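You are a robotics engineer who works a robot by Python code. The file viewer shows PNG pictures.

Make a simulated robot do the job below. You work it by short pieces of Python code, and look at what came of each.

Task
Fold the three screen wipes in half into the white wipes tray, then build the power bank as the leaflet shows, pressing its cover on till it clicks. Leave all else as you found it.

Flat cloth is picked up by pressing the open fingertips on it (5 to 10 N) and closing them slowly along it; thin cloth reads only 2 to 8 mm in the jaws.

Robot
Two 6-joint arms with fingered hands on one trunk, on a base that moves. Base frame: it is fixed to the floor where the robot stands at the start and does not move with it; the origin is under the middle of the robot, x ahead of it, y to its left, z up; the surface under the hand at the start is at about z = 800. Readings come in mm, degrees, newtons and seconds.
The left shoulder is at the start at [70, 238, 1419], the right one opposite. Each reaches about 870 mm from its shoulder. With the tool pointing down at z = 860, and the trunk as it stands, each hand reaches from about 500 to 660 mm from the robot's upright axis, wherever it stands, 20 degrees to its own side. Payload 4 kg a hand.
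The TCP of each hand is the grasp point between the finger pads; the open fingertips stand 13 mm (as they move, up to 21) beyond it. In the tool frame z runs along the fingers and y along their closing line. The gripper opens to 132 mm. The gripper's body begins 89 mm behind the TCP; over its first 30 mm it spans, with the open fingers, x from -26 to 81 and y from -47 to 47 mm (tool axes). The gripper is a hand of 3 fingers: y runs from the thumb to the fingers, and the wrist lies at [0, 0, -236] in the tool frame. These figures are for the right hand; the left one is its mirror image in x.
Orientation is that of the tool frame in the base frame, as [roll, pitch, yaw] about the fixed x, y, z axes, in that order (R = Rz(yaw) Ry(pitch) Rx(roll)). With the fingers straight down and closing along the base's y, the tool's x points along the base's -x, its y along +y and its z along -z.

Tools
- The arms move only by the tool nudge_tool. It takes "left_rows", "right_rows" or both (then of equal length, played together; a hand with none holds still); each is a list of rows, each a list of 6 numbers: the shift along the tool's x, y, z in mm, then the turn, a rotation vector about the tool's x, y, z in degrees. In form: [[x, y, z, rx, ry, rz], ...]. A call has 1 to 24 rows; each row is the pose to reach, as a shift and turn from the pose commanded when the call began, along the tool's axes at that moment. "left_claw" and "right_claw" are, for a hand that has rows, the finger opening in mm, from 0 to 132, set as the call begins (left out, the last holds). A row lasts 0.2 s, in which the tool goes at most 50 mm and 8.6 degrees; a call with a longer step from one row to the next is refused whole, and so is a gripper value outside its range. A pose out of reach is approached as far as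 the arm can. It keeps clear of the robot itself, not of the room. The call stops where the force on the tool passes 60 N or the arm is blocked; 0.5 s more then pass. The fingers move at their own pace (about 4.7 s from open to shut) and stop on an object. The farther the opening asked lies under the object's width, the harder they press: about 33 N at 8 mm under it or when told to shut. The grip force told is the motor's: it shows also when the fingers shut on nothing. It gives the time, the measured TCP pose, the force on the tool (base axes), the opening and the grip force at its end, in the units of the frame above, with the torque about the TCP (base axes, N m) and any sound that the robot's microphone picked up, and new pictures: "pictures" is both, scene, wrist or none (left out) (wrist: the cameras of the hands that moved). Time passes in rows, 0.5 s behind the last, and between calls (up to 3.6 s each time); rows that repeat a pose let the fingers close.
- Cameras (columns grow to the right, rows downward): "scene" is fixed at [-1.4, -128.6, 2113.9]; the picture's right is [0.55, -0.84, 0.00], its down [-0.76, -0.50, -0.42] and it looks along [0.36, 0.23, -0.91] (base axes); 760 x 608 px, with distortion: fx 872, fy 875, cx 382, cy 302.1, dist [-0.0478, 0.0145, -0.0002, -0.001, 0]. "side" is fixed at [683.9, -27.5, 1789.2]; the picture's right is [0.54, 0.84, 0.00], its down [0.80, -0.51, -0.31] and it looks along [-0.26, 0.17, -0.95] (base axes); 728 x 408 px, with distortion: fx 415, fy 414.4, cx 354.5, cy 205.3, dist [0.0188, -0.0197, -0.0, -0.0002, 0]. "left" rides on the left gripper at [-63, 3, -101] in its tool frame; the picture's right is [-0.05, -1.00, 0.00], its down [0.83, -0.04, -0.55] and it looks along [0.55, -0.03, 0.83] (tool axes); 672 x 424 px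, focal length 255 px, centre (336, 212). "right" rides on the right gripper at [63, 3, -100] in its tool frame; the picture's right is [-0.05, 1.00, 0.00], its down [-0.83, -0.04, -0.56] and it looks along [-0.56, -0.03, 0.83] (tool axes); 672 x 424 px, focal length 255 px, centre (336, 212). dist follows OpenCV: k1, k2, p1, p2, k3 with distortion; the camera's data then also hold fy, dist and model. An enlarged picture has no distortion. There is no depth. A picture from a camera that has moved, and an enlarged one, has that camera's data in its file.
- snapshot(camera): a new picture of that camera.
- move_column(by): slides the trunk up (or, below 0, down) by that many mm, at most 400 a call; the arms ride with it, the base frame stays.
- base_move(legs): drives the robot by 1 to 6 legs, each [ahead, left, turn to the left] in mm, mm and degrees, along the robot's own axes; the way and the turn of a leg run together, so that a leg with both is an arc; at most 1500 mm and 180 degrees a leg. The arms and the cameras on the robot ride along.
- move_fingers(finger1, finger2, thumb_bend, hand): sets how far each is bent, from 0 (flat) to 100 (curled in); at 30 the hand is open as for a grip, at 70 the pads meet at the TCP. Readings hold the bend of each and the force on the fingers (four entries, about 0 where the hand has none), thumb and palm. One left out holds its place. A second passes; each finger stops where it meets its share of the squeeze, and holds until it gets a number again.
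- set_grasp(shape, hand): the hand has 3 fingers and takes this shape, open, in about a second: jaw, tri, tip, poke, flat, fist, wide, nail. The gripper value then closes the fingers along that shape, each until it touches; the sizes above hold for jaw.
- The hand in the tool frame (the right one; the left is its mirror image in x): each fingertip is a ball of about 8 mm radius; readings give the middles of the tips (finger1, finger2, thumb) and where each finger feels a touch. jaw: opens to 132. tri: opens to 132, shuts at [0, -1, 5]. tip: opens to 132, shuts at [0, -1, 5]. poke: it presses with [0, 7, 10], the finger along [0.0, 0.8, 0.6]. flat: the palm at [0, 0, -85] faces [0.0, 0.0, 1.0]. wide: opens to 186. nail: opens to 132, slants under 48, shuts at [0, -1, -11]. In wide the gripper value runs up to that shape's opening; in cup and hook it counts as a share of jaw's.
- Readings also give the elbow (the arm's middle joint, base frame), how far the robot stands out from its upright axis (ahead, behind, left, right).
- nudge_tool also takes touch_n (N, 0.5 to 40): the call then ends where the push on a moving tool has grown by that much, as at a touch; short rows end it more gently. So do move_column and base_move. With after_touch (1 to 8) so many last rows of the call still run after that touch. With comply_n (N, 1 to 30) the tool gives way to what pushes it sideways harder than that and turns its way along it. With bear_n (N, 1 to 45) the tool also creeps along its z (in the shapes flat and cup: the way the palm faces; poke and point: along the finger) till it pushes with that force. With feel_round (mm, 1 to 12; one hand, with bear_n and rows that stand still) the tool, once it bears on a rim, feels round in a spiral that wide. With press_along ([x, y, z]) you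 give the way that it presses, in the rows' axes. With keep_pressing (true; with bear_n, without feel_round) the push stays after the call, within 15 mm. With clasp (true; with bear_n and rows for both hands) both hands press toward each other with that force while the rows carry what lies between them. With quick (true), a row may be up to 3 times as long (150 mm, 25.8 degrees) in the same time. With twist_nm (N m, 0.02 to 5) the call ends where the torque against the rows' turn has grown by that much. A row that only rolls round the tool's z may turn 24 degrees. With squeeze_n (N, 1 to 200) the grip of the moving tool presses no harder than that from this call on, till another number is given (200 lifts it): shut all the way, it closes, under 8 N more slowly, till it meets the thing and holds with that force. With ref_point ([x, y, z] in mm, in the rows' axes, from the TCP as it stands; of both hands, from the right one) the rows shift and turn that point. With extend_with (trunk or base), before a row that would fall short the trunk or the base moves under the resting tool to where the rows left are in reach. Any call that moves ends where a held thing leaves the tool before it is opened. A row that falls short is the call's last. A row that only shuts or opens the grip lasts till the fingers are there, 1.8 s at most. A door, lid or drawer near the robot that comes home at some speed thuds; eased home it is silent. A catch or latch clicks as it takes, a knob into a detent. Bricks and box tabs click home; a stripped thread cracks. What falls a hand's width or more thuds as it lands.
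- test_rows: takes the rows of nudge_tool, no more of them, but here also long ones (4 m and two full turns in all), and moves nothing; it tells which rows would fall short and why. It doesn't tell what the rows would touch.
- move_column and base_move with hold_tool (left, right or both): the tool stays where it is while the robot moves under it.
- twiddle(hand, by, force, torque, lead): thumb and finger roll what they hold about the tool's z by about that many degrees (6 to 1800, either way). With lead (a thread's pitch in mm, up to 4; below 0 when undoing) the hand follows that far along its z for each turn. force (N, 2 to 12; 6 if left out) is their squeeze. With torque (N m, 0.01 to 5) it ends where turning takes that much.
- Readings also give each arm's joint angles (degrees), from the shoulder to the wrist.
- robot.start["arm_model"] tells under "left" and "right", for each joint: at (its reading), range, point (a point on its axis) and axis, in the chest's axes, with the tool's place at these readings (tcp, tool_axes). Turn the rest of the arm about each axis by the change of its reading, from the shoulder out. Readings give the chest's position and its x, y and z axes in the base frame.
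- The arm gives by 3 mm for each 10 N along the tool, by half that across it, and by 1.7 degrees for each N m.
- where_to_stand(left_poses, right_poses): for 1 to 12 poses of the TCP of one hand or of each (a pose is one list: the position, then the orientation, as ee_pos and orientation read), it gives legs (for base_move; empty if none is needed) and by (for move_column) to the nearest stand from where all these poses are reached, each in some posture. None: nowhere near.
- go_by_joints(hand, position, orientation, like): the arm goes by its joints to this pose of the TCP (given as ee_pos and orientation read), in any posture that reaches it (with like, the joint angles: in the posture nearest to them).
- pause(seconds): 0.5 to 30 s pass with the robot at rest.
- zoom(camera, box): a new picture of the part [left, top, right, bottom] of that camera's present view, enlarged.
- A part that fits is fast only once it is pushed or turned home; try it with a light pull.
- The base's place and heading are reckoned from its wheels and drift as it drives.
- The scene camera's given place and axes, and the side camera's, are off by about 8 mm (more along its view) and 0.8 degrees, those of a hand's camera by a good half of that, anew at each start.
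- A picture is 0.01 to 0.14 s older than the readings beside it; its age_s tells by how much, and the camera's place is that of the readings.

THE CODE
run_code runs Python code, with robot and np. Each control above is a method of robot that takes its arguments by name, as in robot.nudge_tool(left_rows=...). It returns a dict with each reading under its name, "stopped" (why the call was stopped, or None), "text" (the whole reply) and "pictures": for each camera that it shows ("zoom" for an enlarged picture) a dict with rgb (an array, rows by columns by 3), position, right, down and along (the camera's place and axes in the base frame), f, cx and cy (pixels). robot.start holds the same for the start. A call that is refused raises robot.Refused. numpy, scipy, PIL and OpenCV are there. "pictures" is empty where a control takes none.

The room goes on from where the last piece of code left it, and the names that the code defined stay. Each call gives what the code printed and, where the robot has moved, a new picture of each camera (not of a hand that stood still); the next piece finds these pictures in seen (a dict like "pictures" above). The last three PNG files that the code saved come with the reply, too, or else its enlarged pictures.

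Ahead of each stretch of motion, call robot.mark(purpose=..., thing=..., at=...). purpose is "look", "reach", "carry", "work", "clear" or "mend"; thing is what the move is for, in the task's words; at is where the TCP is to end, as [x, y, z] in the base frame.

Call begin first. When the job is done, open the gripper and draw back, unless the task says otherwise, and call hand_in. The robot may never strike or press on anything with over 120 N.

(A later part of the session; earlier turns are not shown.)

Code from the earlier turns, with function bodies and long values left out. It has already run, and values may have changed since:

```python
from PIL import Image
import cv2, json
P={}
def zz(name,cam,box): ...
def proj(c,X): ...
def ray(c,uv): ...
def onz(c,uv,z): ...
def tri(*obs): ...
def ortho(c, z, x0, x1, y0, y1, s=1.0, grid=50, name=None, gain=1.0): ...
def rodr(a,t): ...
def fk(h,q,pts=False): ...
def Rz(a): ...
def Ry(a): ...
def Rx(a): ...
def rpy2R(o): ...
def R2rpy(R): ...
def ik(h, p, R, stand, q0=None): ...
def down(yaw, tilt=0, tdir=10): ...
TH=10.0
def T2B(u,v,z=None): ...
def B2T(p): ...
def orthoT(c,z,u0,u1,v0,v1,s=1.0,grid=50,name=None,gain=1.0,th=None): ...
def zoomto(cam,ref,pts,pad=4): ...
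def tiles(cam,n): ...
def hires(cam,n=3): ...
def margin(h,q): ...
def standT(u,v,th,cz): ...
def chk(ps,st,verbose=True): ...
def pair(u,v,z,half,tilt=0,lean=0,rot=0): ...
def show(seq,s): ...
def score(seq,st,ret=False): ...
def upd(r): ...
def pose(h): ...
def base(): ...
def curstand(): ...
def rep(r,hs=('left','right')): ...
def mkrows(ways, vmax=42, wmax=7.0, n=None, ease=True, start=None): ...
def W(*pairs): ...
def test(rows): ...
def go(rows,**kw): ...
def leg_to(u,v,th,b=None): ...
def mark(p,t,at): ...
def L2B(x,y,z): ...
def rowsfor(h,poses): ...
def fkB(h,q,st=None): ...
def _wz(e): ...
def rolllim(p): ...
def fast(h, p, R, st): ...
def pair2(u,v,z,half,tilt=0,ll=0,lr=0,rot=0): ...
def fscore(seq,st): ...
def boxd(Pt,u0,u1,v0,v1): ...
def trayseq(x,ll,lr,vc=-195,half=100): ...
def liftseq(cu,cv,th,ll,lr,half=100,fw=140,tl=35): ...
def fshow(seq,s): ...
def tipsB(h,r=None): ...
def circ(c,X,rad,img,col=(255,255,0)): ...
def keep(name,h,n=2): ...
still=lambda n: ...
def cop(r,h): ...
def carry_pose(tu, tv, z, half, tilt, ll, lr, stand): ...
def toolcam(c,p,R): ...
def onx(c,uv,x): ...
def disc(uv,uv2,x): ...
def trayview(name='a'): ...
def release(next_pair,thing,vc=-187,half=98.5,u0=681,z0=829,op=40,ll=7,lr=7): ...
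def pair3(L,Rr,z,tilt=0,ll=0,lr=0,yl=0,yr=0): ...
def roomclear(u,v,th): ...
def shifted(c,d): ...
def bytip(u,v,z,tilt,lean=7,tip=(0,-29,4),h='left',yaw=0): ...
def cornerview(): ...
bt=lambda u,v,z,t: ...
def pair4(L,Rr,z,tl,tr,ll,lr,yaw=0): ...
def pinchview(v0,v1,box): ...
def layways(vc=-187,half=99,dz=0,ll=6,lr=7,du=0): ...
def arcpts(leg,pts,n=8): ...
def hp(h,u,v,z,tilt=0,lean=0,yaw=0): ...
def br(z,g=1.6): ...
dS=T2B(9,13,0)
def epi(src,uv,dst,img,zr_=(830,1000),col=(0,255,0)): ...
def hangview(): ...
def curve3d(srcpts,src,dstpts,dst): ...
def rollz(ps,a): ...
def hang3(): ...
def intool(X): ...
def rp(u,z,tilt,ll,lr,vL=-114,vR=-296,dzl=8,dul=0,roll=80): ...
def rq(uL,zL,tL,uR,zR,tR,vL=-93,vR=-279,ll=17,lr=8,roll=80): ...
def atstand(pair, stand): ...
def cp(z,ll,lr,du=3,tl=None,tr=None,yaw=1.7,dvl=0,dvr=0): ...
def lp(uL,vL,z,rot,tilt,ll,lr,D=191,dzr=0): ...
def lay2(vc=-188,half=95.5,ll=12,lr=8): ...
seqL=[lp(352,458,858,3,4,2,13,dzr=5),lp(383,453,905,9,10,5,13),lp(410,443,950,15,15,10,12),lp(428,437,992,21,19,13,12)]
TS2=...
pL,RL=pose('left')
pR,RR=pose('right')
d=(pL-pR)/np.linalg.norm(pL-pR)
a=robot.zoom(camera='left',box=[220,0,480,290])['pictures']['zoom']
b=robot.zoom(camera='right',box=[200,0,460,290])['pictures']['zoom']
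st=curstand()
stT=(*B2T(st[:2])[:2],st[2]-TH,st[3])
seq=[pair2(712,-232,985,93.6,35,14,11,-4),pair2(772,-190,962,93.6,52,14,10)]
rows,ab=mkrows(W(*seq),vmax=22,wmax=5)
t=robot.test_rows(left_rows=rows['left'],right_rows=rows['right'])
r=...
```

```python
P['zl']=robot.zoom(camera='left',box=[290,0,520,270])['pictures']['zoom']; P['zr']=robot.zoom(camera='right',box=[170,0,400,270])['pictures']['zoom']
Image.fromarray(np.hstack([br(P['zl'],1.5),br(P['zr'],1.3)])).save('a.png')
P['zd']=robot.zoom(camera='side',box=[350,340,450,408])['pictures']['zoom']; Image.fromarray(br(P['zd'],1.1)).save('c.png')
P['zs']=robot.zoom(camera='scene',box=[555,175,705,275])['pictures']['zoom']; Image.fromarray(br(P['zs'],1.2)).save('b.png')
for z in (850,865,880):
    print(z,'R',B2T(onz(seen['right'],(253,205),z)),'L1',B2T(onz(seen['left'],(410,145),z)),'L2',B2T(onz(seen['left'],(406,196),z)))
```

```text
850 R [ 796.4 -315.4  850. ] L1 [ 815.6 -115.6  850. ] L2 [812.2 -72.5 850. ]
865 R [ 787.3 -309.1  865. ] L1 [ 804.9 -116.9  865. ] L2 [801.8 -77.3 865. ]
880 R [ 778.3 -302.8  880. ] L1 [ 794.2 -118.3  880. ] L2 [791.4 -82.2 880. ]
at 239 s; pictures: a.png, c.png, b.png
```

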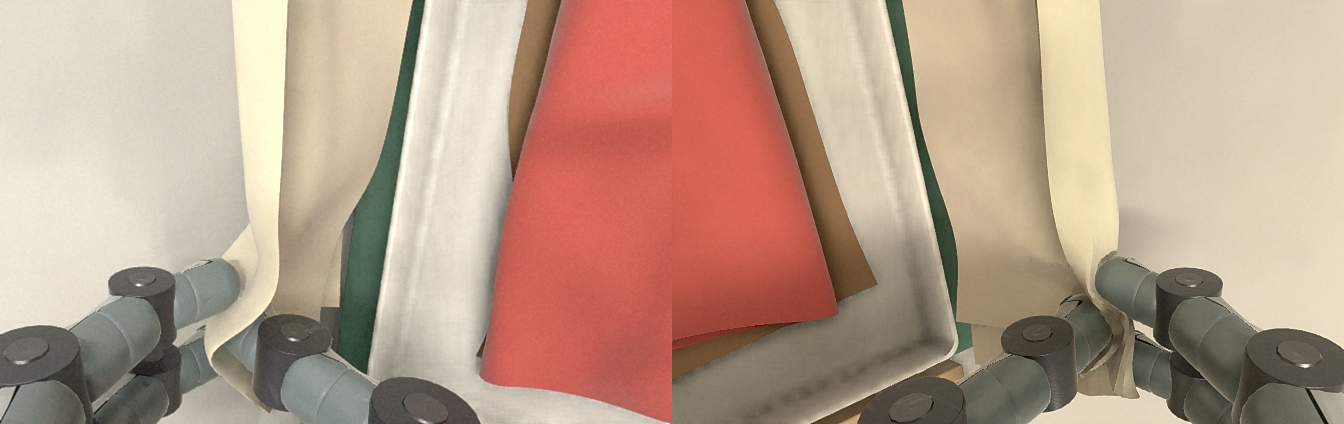

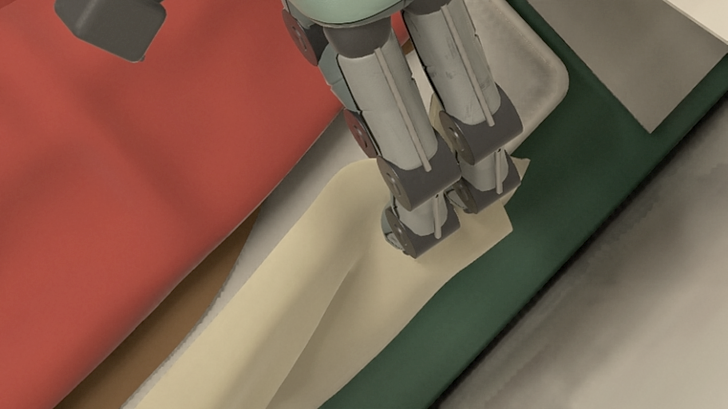

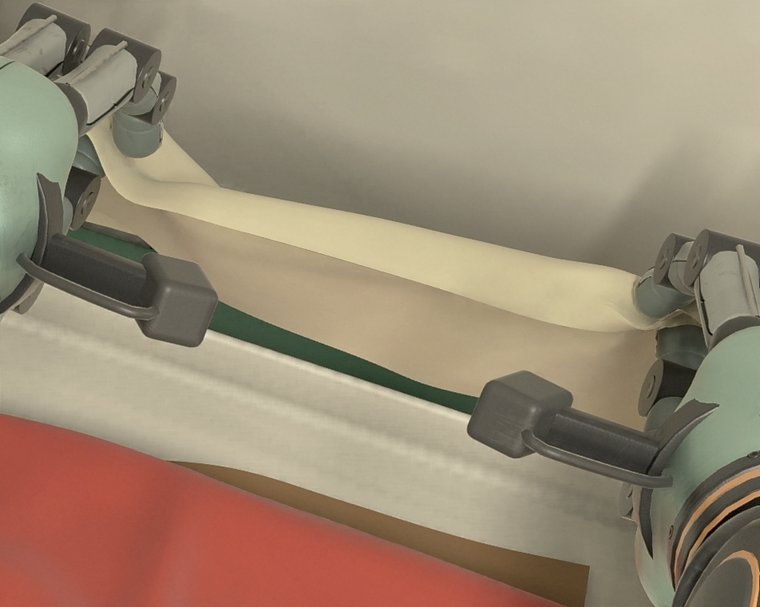

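```python
seq=[pair2(770,-190,935,93.6,53,14,10),pair2(757,-190,909,93.6,51,15,10),pair2(727,-190,883,93.6,46,16,10),pair2(690,-190,861,93.6,39,17,10)]
fshow(seq,stT)
rows,ab=mkrows(W(*seq),vmax=14,wmax=4); print(len(rows['left']))
t=robot.test_rows(left_rows=rows['left'],right_rows=rows['right']); print(t['text'][:200])
if 'every row' in t['text']:
    mark('carry','cream screen wipe',T2B(690,-190,861))
    r=go(rows)
    P['zs']=robot.zoom(camera='scene',box=[490,190,730,370])['pictures']['zoom']; Image.fromarray(br(P['zs'],1.1)).save('b.png')
    P['zd']=robot.zoom(camera='side',box=[250,280,450,408])['pictures']['zoom']; Image.fromarray(br(P['zd'],1.1)).save('c.png')
```

```text
[('l', array([ 49.3, -12.9,  54.4,  50.6,   5. ])), ('r', array([51.2, -7.8, 52.4, 51.2,  5.9]))]
    [('l', array([ 46.5, -12.6,  55.8,  51.1,   4.5])), ('r', array([48.3, -7.9, 54. , 52. ,  6.5]))]
    [('l', array([ 42.1, -12.9,  61.4,  57.2,   2.9])), ('r', array([43.9, -8.2, 60. , 58.5,  8.1]))]
    [('l', array([ 38.3, -13.2,  67.2,  66. ,   1.4])), ('r', array([40.2, -8.5, 65.9, 67.7,  6.7]))]
12
every row is in reach
left fingertips at the last pose, as now bent (base frame): [[705.0, 12.0, 863.0], [705.0, 35.0, 856.0], [696.0, 23.0, 855.0]]
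right fingertips at the last pose, as now bent (bas
t 241.5 stopped None base [-31.0, -134.3, 7.0] chest z 1202.9
  left pos [696.0, 24.0, 860.3] T [689.6 -97.2 860.3] ori [139.8, 13.4, 89.2] F [0.2, -0.6, 0.2] w 0.0 g 32.3 ff [0.0, 0.0, 0.1, 0.0, 0.1, 0.1] q [37.7, -13.1, 0.0, 68.8, 2.3, -66.8, 1.3]
  right pos [729.2, -159.9, 860.7] T [ 690.4 -284.1  860.7] ori [140.5, -7.5, 106.4] F [-0.8, 1.7, -0.1] w 0.0 g 15.0 ff [0.1, 0.1, 0.0, 0.0, 0.1, 0.0] q [39.9, -8.9, 0.0, 67.1, 3.1, -68.2, -3.6]
  | left joints allow a turn about the tool's z of: [170.0, -170.0]
  | right joints allow a turn about the tool's z of: [170.0, -160.0]
at 242 s; pictures: scene, right, left, side, b.png, c.png
```

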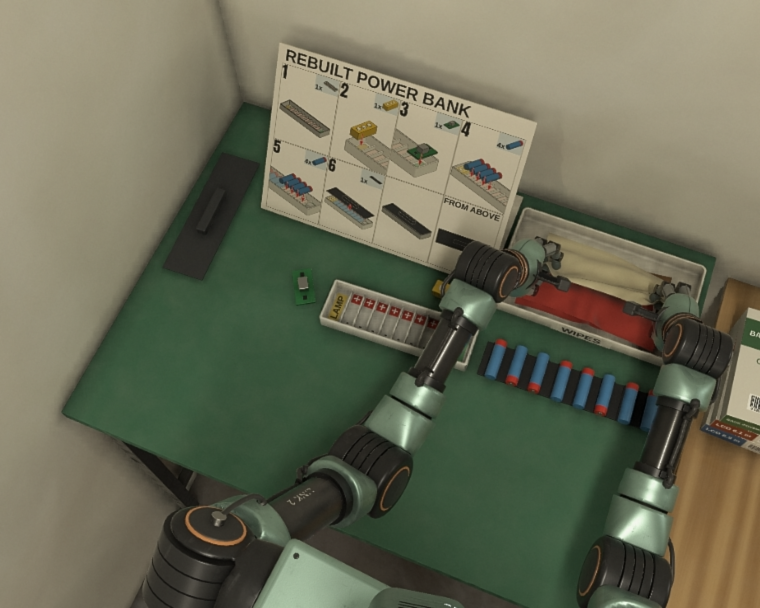

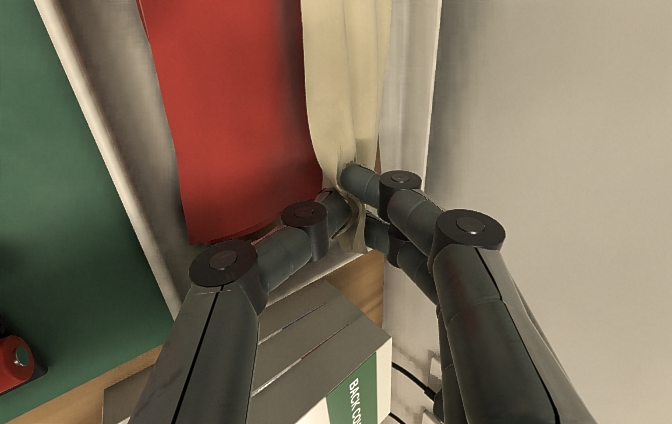

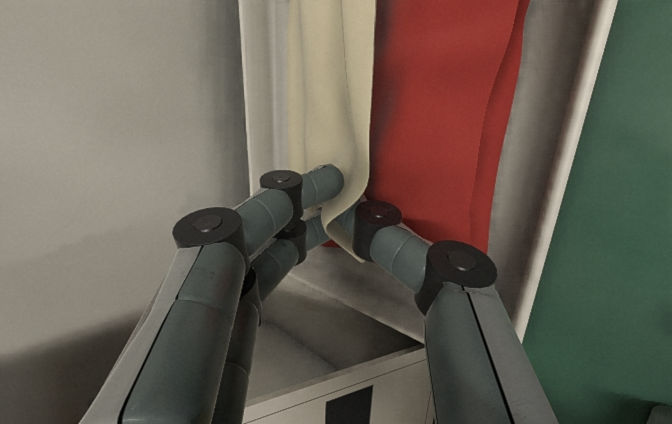

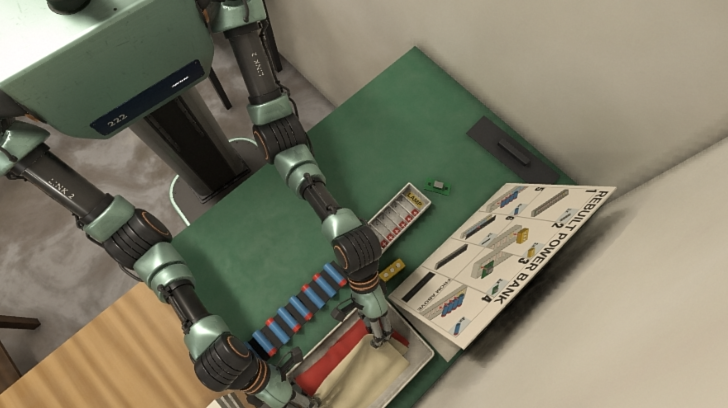

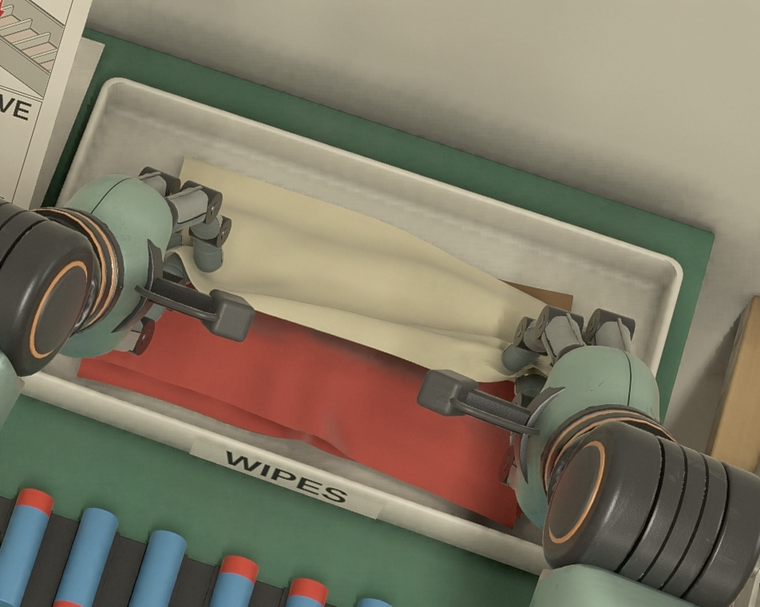

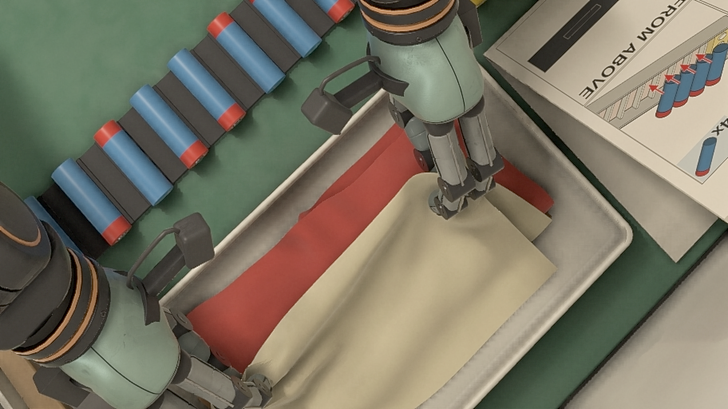

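```python
sc=shifted(P['zs'],dS); sd=shifted(P['zd'],T2B(-1,6,0))
Image.fromarray(np.vstack([orthoT(sd,818,600,840,-380,0,2.2,gain=1.15),orthoT(sc,818,600,840,-380,0,2.2,gain=1.15)])).save('a.png')
z=robot.zoom(camera='right',box=[290,60,470,290])['pictures']['zoom']; Image.fromarray(br(z,1.4)).save('b.png')
z=robot.zoom(camera='scene',box=[620,250,710,330])['pictures']['zoom']; Image.fromarray(br(z,1.3)).save('c.png')
```

```text
at 242 s; pictures: a.png, b.png, c.png
```

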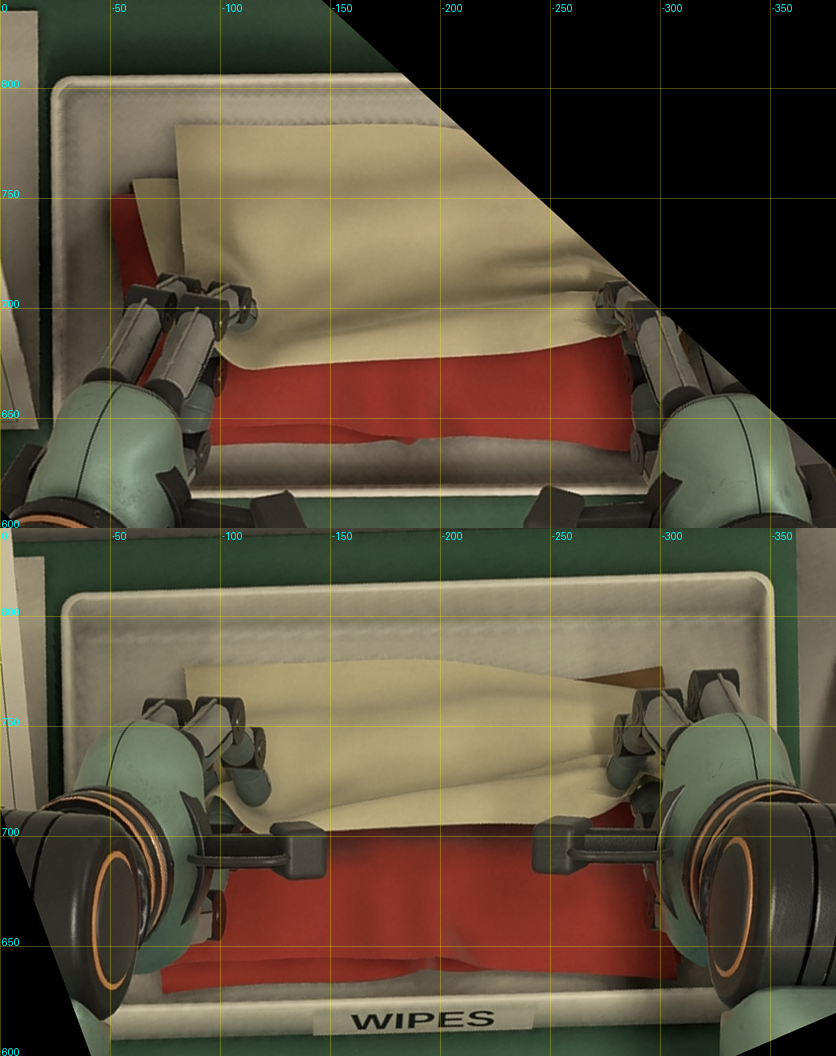

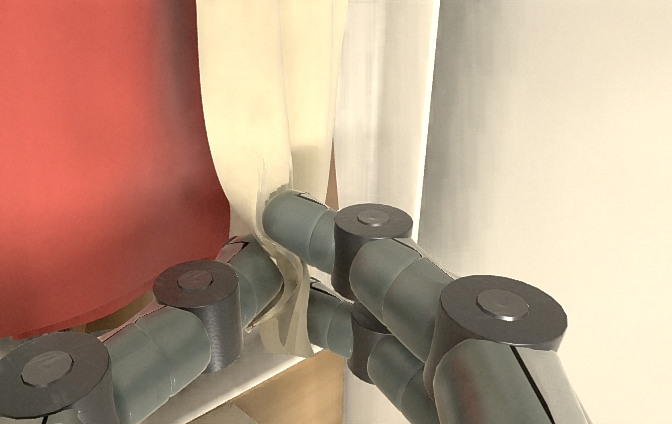

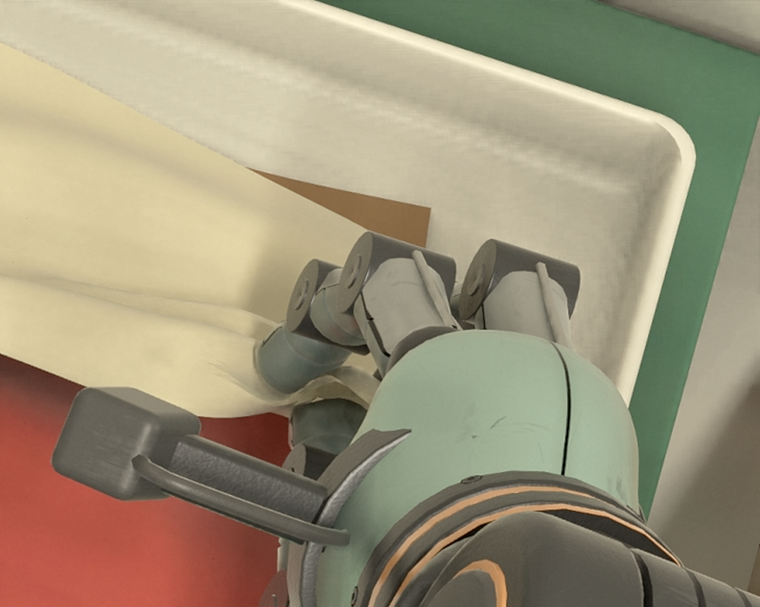

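```python
r1,ab1=mkrows(W(pair2(680,-190,862,93.6,39,17,10)),n=5,ease=False)
st1={h:ab1[h][-1] for h in ab1}
r2,ab2=mkrows(W(pair2(655,-190,875,94,37,18,10),pair2(632,-190,905,96,33,19,10)),vmax=16,wmax=6,start=st1)
rows={h:rowsfor(h,ab1[h]+ab2[h]) for h in ab1}; print(len(rows['left']))
t=robot.test_rows(left_rows=rows['left'],right_rows=rows['right']); print(t['text'][:200])
if 'every row' in t['text']:
    mark('clear','cream screen wipe',T2B(632,-190,905))
    r=go(rows,left_claw=30,right_claw=30)
    P['zs']=robot.zoom(camera='scene',box=[490,190,730,370])['pictures']['zoom']; Image.fromarray(br(P['zs'],1.1)).save('b.png')
    P['zd']=robot.zoom(camera='side',box=[250,280,450,408])['pictures']['zoom']; Image.fromarray(br(P['zd'],1.1)).save('c.png')
    sc=shifted(P['zs'],dS); sd=shifted(P['zd'],T2B(-1,6,0))
    Image.fromarray(np.vstack([orthoT(sd,822,600,840,-380,0,2.2,gain=1.15),orthoT(sc,822,600,840,-380,0,2.2,gain=1.15)])).save('a.png')
```

```text
11
left hand would fall short: row 8, 9, 10, 11 (row 8: the arm would meet the robot's body; short by 10.0 mm and 1.0 degrees; the last pose is in reach with the trunk moved by -50.0 mm; with extend_with
at 242 s; pictures: scene, side
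```

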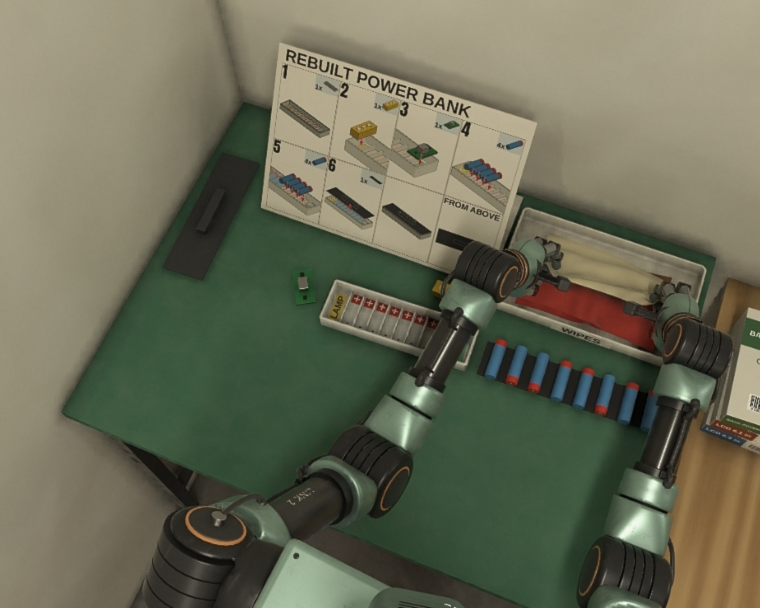

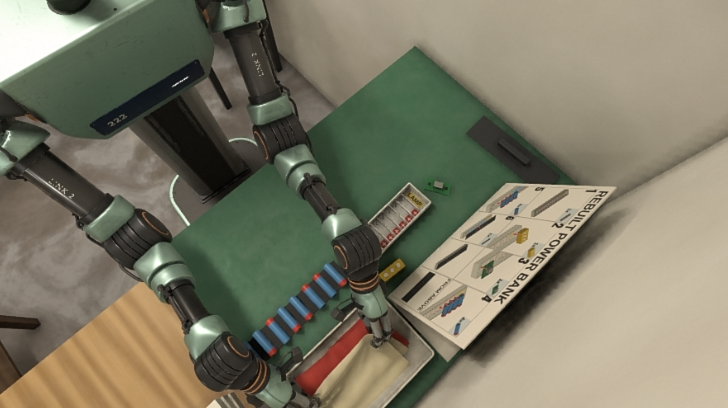

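```python
s1=pair2(680,-190,862,93.6,38,19,10); s2=pair2(655,-190,875,95,34,21,11); s3=pair2(632,-190,905,99,29,21,12)
fshow([s1,s2,s3],stT)
r1,ab1=mkrows(W(s1),n=5,ease=False)
st1={h:ab1[h][-1] for h in ab1}
r2,ab2=mkrows(W(s2,s3),vmax=16,wmax=6,start=st1)
rows={h:rowsfor(h,ab1[h]+ab2[h]) for h in ab1}; print(len(rows['left']))
t=robot.test_rows(left_rows=rows['left'],right_rows=rows['right']); print(t['text'][:200])
if 'every row' in t['text']:
    mark('clear','cream screen wipe',T2B(632,-190,905))
    r=go(rows,left_claw=30,right_claw=30)
    P['zs']=robot.zoom(camera='scene',box=[490,190,730,370])['pictures']['zoom']; Image.fromarray(br(P['zs'],1.1)).save('b.png')
    P['zd']=robot.zoom(camera='side',box=[250,280,450,408])['pictures']['zoom']; Image.fromarray(br(P['zd'],1.1)).save('c.png')
    sc=shifted(P['zs'],dS); sd=shifted(P['zd'],T2B(-1,6,0))
    Image.fromarray(np.vstack([orthoT(sd,822,600,840,-380,0,2.2,gain=1.15),orthoT(sc,822,600,840,-380,0,2.2,gain=1.15)])).save('a.png')
```

```text
[('l', array([ 37. , -12.7,  69.9,  68.3,   1.6])), ('r', array([38.9, -8.8, 68.7, 70.3,  6.1]))]
    [('l', array([ 35.6, -12.4,  76. ,  76.9,   1.4])), ('r', array([37.8, -8.6, 74.8, 79.2,  5.9]))]
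    [('l', array([ 37. , -12.8,  81.4,  88.2,   1.5])), ('r', array([39.6, -7.9, 79.5, 90.6,  7.1]))]
11
every row is in reach
left fingertips at the last pose, as now bent (base frame): [[646.0, 8.0, 908.0], [646.0, 30.0, 899.0], [637.0, 18.0, 900.0]]
right fingertips at the last pose, as now bent (base
t 244.9 stopped None base [-31.0, -134.3, 7.0] chest z 1202.9
  left pos [639.9, 20.5, 905.0] T [633.7 -90.9 905. ] ori [149.2, 17.9, 89.3] F [0.0, 0.1, 0.3] w 32.3 g 0.1 ff [0.0, 0.0, 0.0, 0.0, 0.0, 0.0] q [36.9, -12.6, 0.0, 82.3, 6.7, -88.6, 3.9]
  right pos [672.6, -175.1, 905.5] T [ 632.  -289.2  905.5] ori [150.5, -10.5, 105.8] F [-0.5, 1.2, -0.1] w 31.4 g 0.1 ff [0.0, 0.0, 0.0, 0.0, 0.0, 0.0] q [39.4, -8.3, 0.0, 80.6, 5.3, -91.2, -1.0]
  | left joints allow a turn about the tool's z of: [170.0, -160.0]
  | right joints allow a turn about the tool's z of: [170.0, -170.0]
at 245 s; pictures: scene, right, left, side, b.png, c.png, a.png
```

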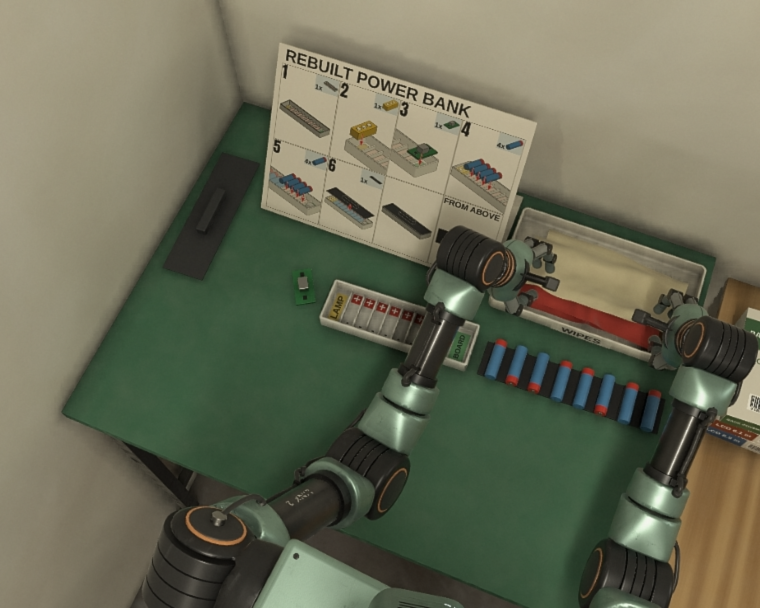

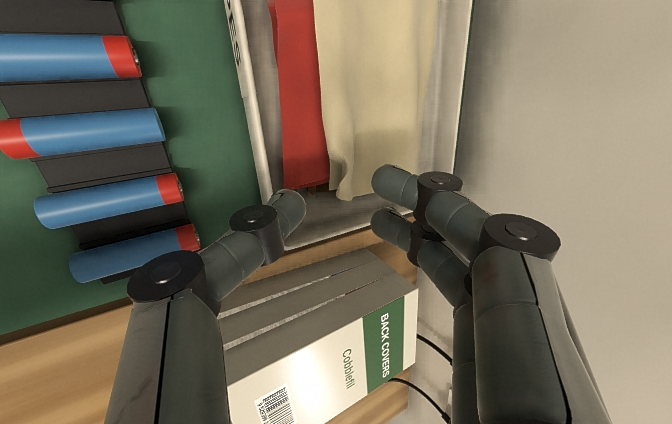

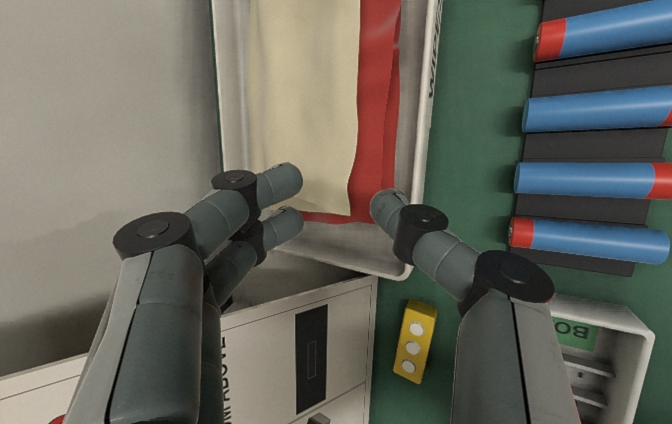

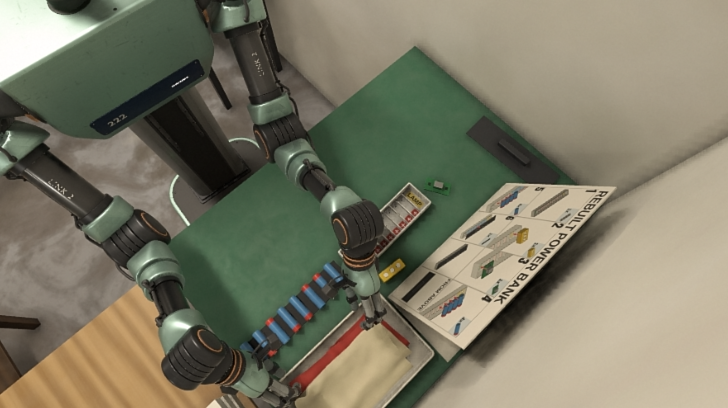

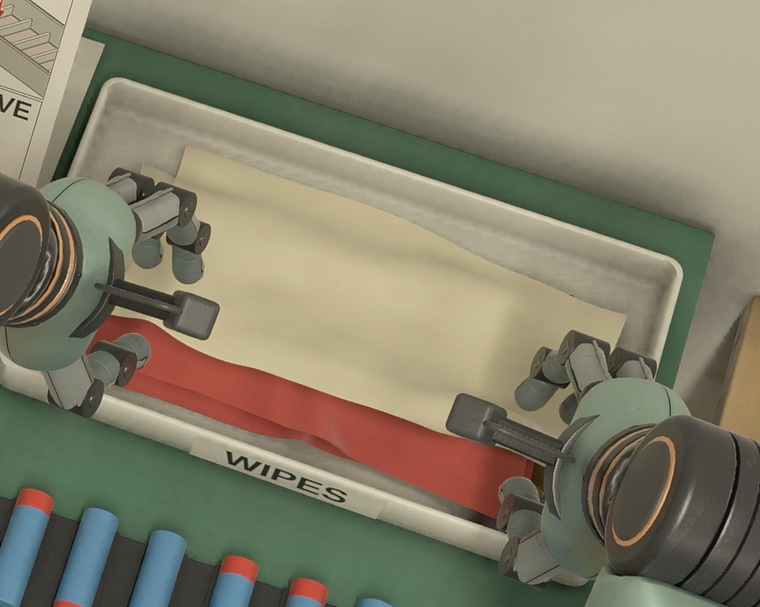

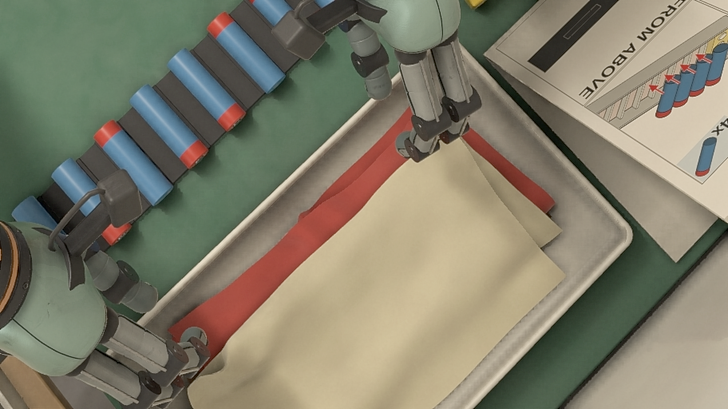

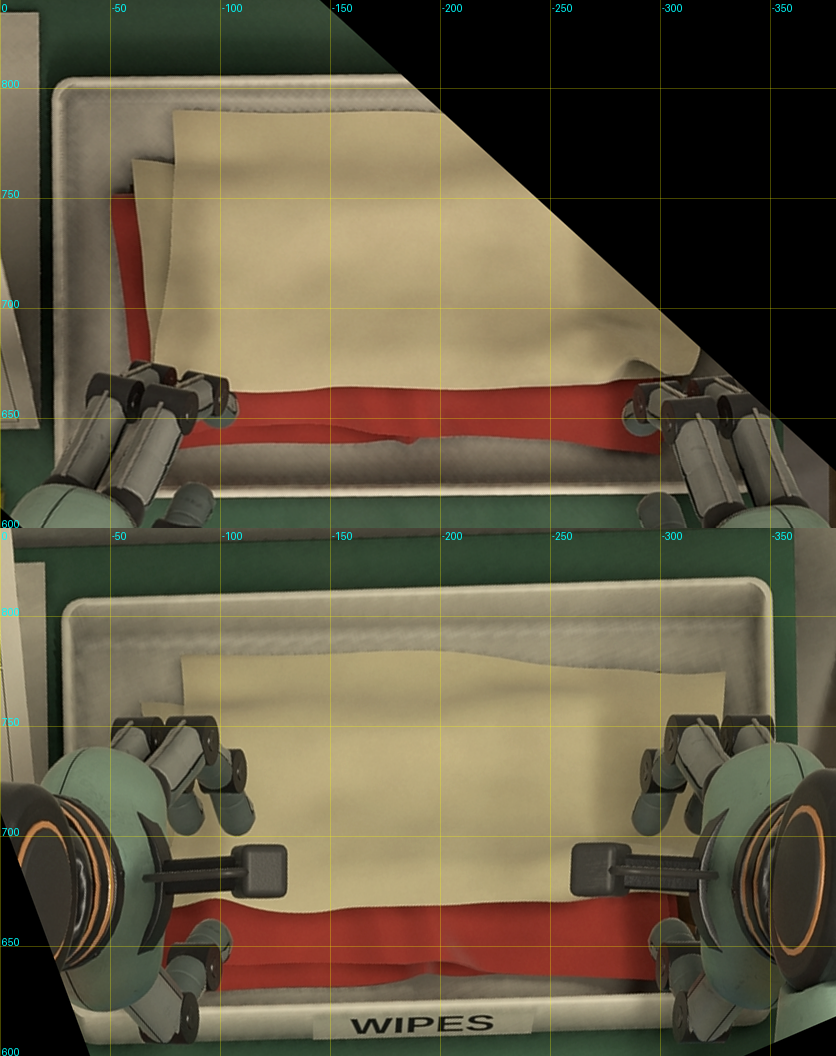

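```python
cl=keep('F1_left','left',3); cr=keep('F1_right','right',3)
z=robot.zoom(camera='right',box=[260,60,480,260])['pictures']['zoom']; Image.fromarray(br(z,1.3)).save('b.png')
z=robot.zoom(camera='scene',box=[620,250,710,340])['pictures']['zoom']; Image.fromarray(br(z,1.2)).save('c.png')
z=robot.zoom(camera='left',box=[200,100,440,300])['pictures']['zoom']; Image.fromarray(br(z,1.3)).save('a.png')
```

```text
at 245 s; pictures: b.png, c.png, a.png
```

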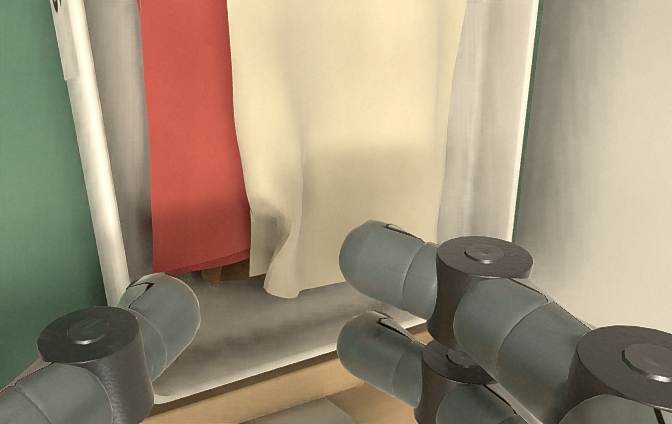

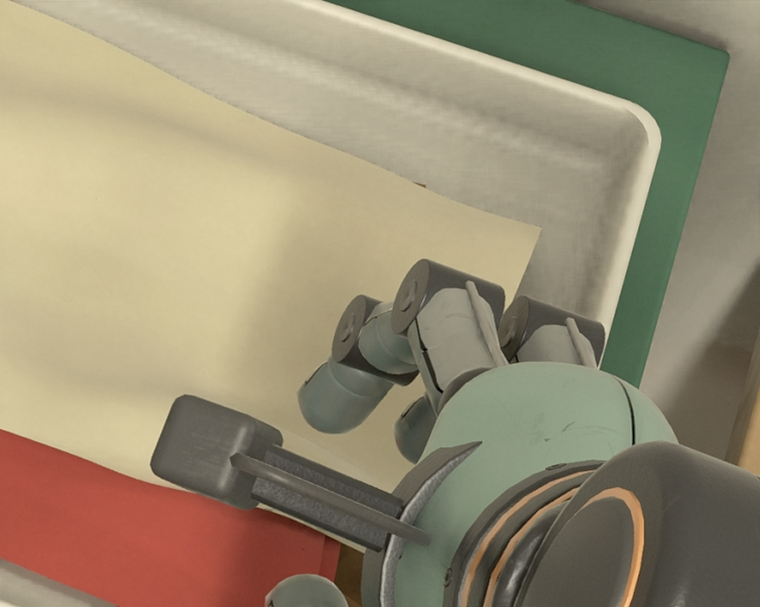

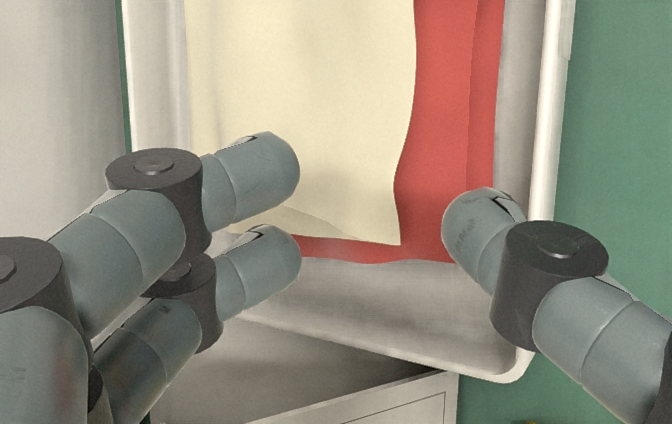

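```python
c=P['H3_scene']; im=c['rgb']
Image.fromarray(br({'rgb':cv2.resize(im[100:880,760:1640],None,fx=1.5,fy=1.5,interpolation=cv2.INTER_CUBIC)},1.05)).save('a.png')
z=robot.zoom(camera='side',box=[335,175,455,285])['pictures']['zoom']; P['cs_side']=z; Image.fromarray(br(z,1.1)).save('b.png')
z=robot.zoom(camera='scene',box=[285,255,425,365])['pictures']['zoom']; P['cs_scene']=z; Image.fromarray(br(z,1.1)).save('c.png')
```

```text
at 245 s; pictures: a.png, b.png, c.png
```

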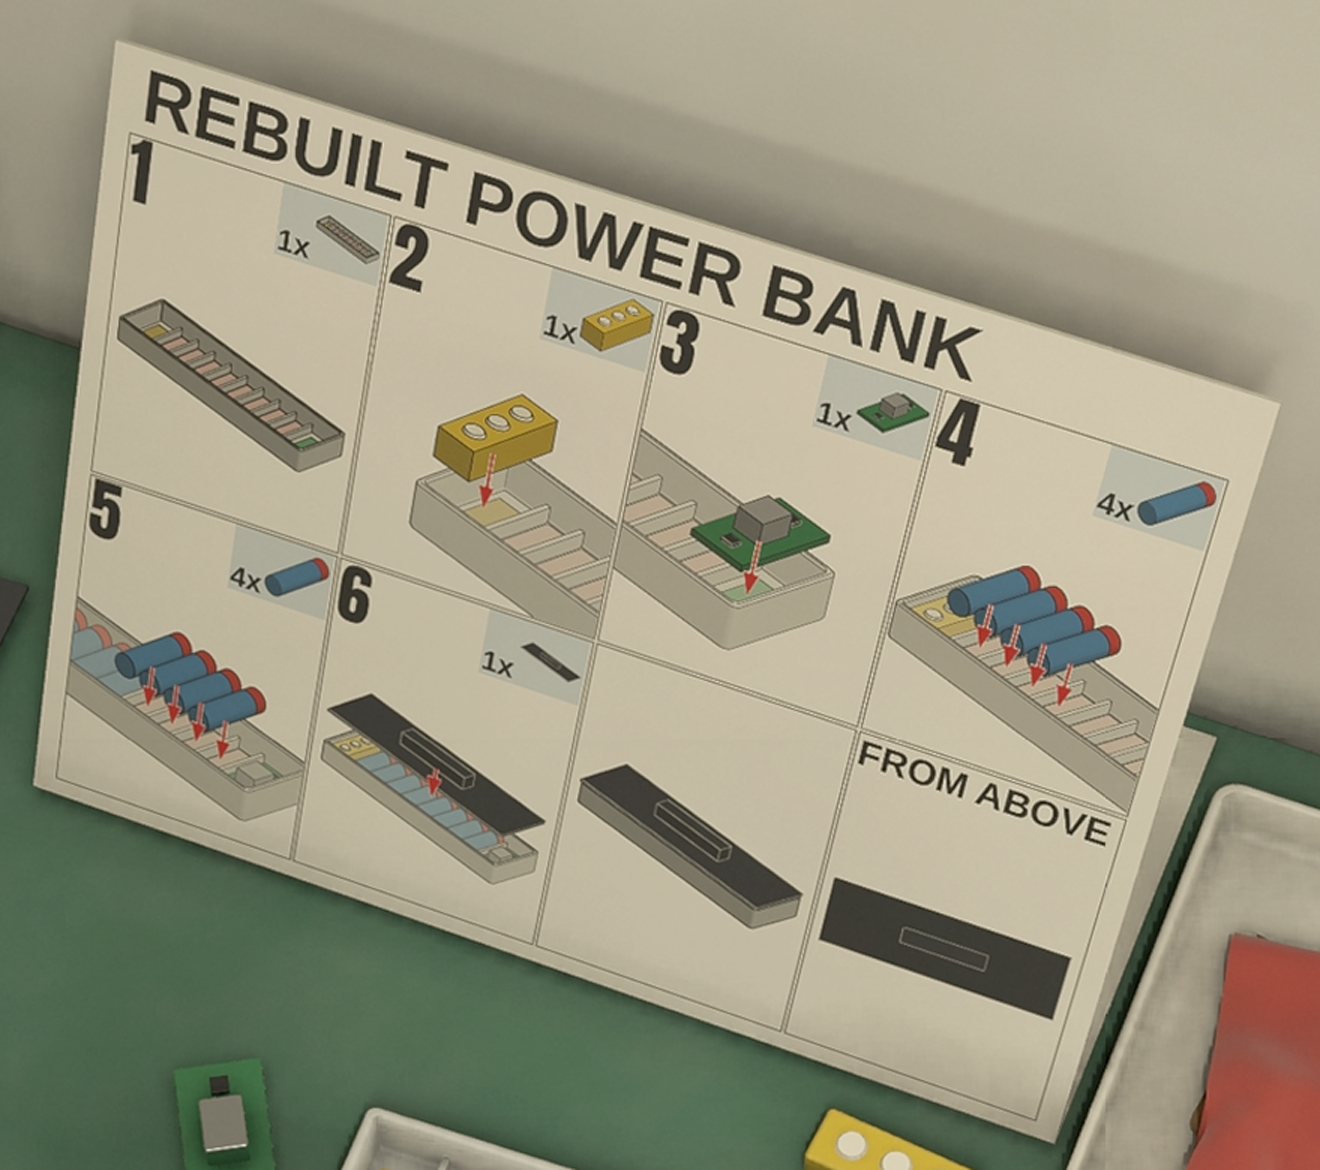

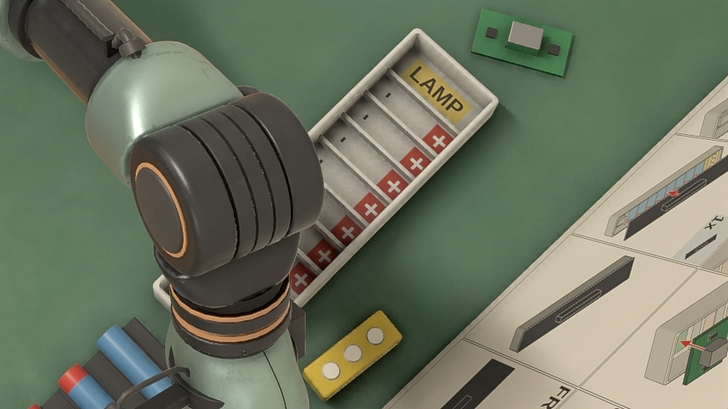

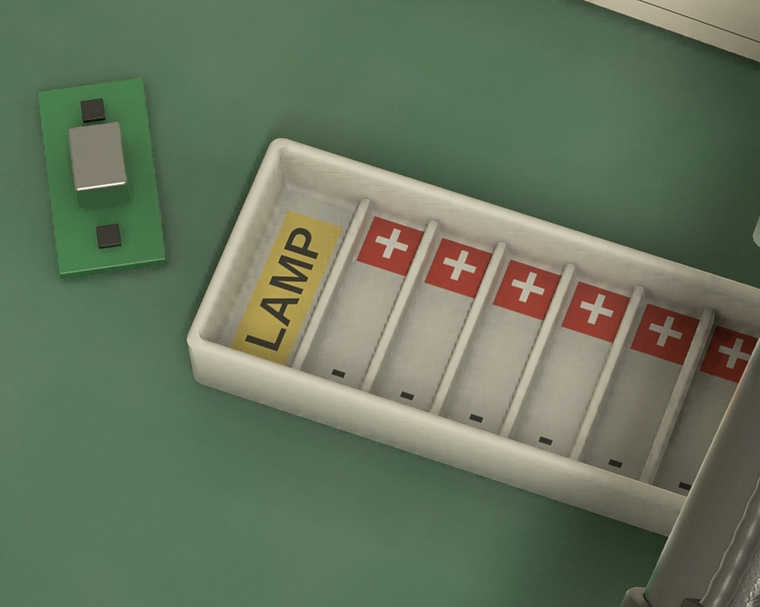

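```python
for k in ['D1_left','D2_left','F1_left','E1_right','E2_right','D1_right','D2_right']:
    c=P[k]; print(k,c['rgb'].shape,B2T(c['position']).round(),c['base'])
Image.fromarray(br(P['D2_left'],1.3)).save('a.png')
Image.fromarray(br({'rgb':P['F1_left']['rgb'][600:,1000:]},1.3)).save('b.png')
Image.fromarray(br({'rgb':np.hstack([P['E1_right']['rgb'][200:1272,1350:],P['E2_right']['rgb'][200:1272,1600:]])},1.3)).save('c.png')
```

```text
D1_left (1272, 2016, 3) [ 607. -130.  997.] [ -37.5 -128.5    5.8]
D2_left (1272, 2016, 3) [ 566. -173.  980.] [ -37.5 -128.5    5.8]
F1_left (1272, 2016, 3) [ 580. -114. 1009.] [ -31.  -134.3    7. ]
E1_right (1272, 2016, 3) [334. 281. 989.] [-247.9   98.4   33.7]
E2_right (848, 1344, 3) [321. 299. 944.] [-258.7  109.4   35.5]
D1_right (1272, 2016, 3) [ 637. -283. 1006.] [ -37.5 -128.5    5.8]
D2_right (1272, 2016, 3) [ 503. -266.  989.] [ -37.5 -128.5    5.8]
Traceback (most recent call last):
  File "code133", line 5, in <module>
    Image.fromarray(br({'rgb':np.hstack([P['E1_right']['rgb'][200:1272,1350:],P['E2_right']['rgb'][200:1272,1600:]])},1.3)).save('c.png')
                              ~~~~~~~~~^^^^^^^^^^^^^^^^^^^^^^^^^^^^^^^^^^^^^^^^^^^^^^^^^^^^^^^^^^^^^^^^^^^^^^^^^^^^^
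ValueError: all the input array dimensions except for the concatenation axis must match exactly, but along dimension 0, the array at index 0 has size 1072 and the array at index 1 has size 648
at 245 s; pictures: b.png
```

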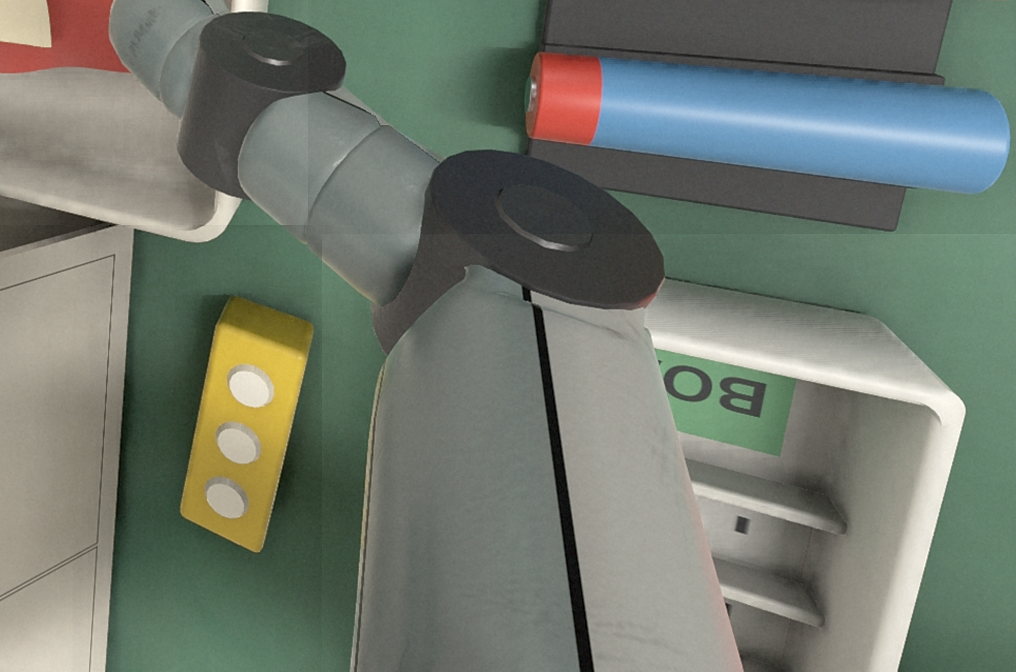

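```python
Image.fromarray(np.vstack([orthoT(P['H3_side'],828,470,650,-70,320,3.4,grid=20,gain=1.2),orthoT(shifted(P['H3_scene'],T2B(9,13,0)),828,470,650,-70,320,3.4,grid=20,gain=1.2)])).save('a.png')
Image.fromarray(cv2.resize(br(P['D2_left'],1.3),None,fx=0.7,fy=0.7,interpolation=cv2.INTER_AREA)).save('b.png')
Image.fromarray(br({'rgb':P['E1_right']['rgb'][200:1272,1350:]},1.3)).save('c.png')
```

```text
at 245 s; pictures: a.png, b.png, c.png
```

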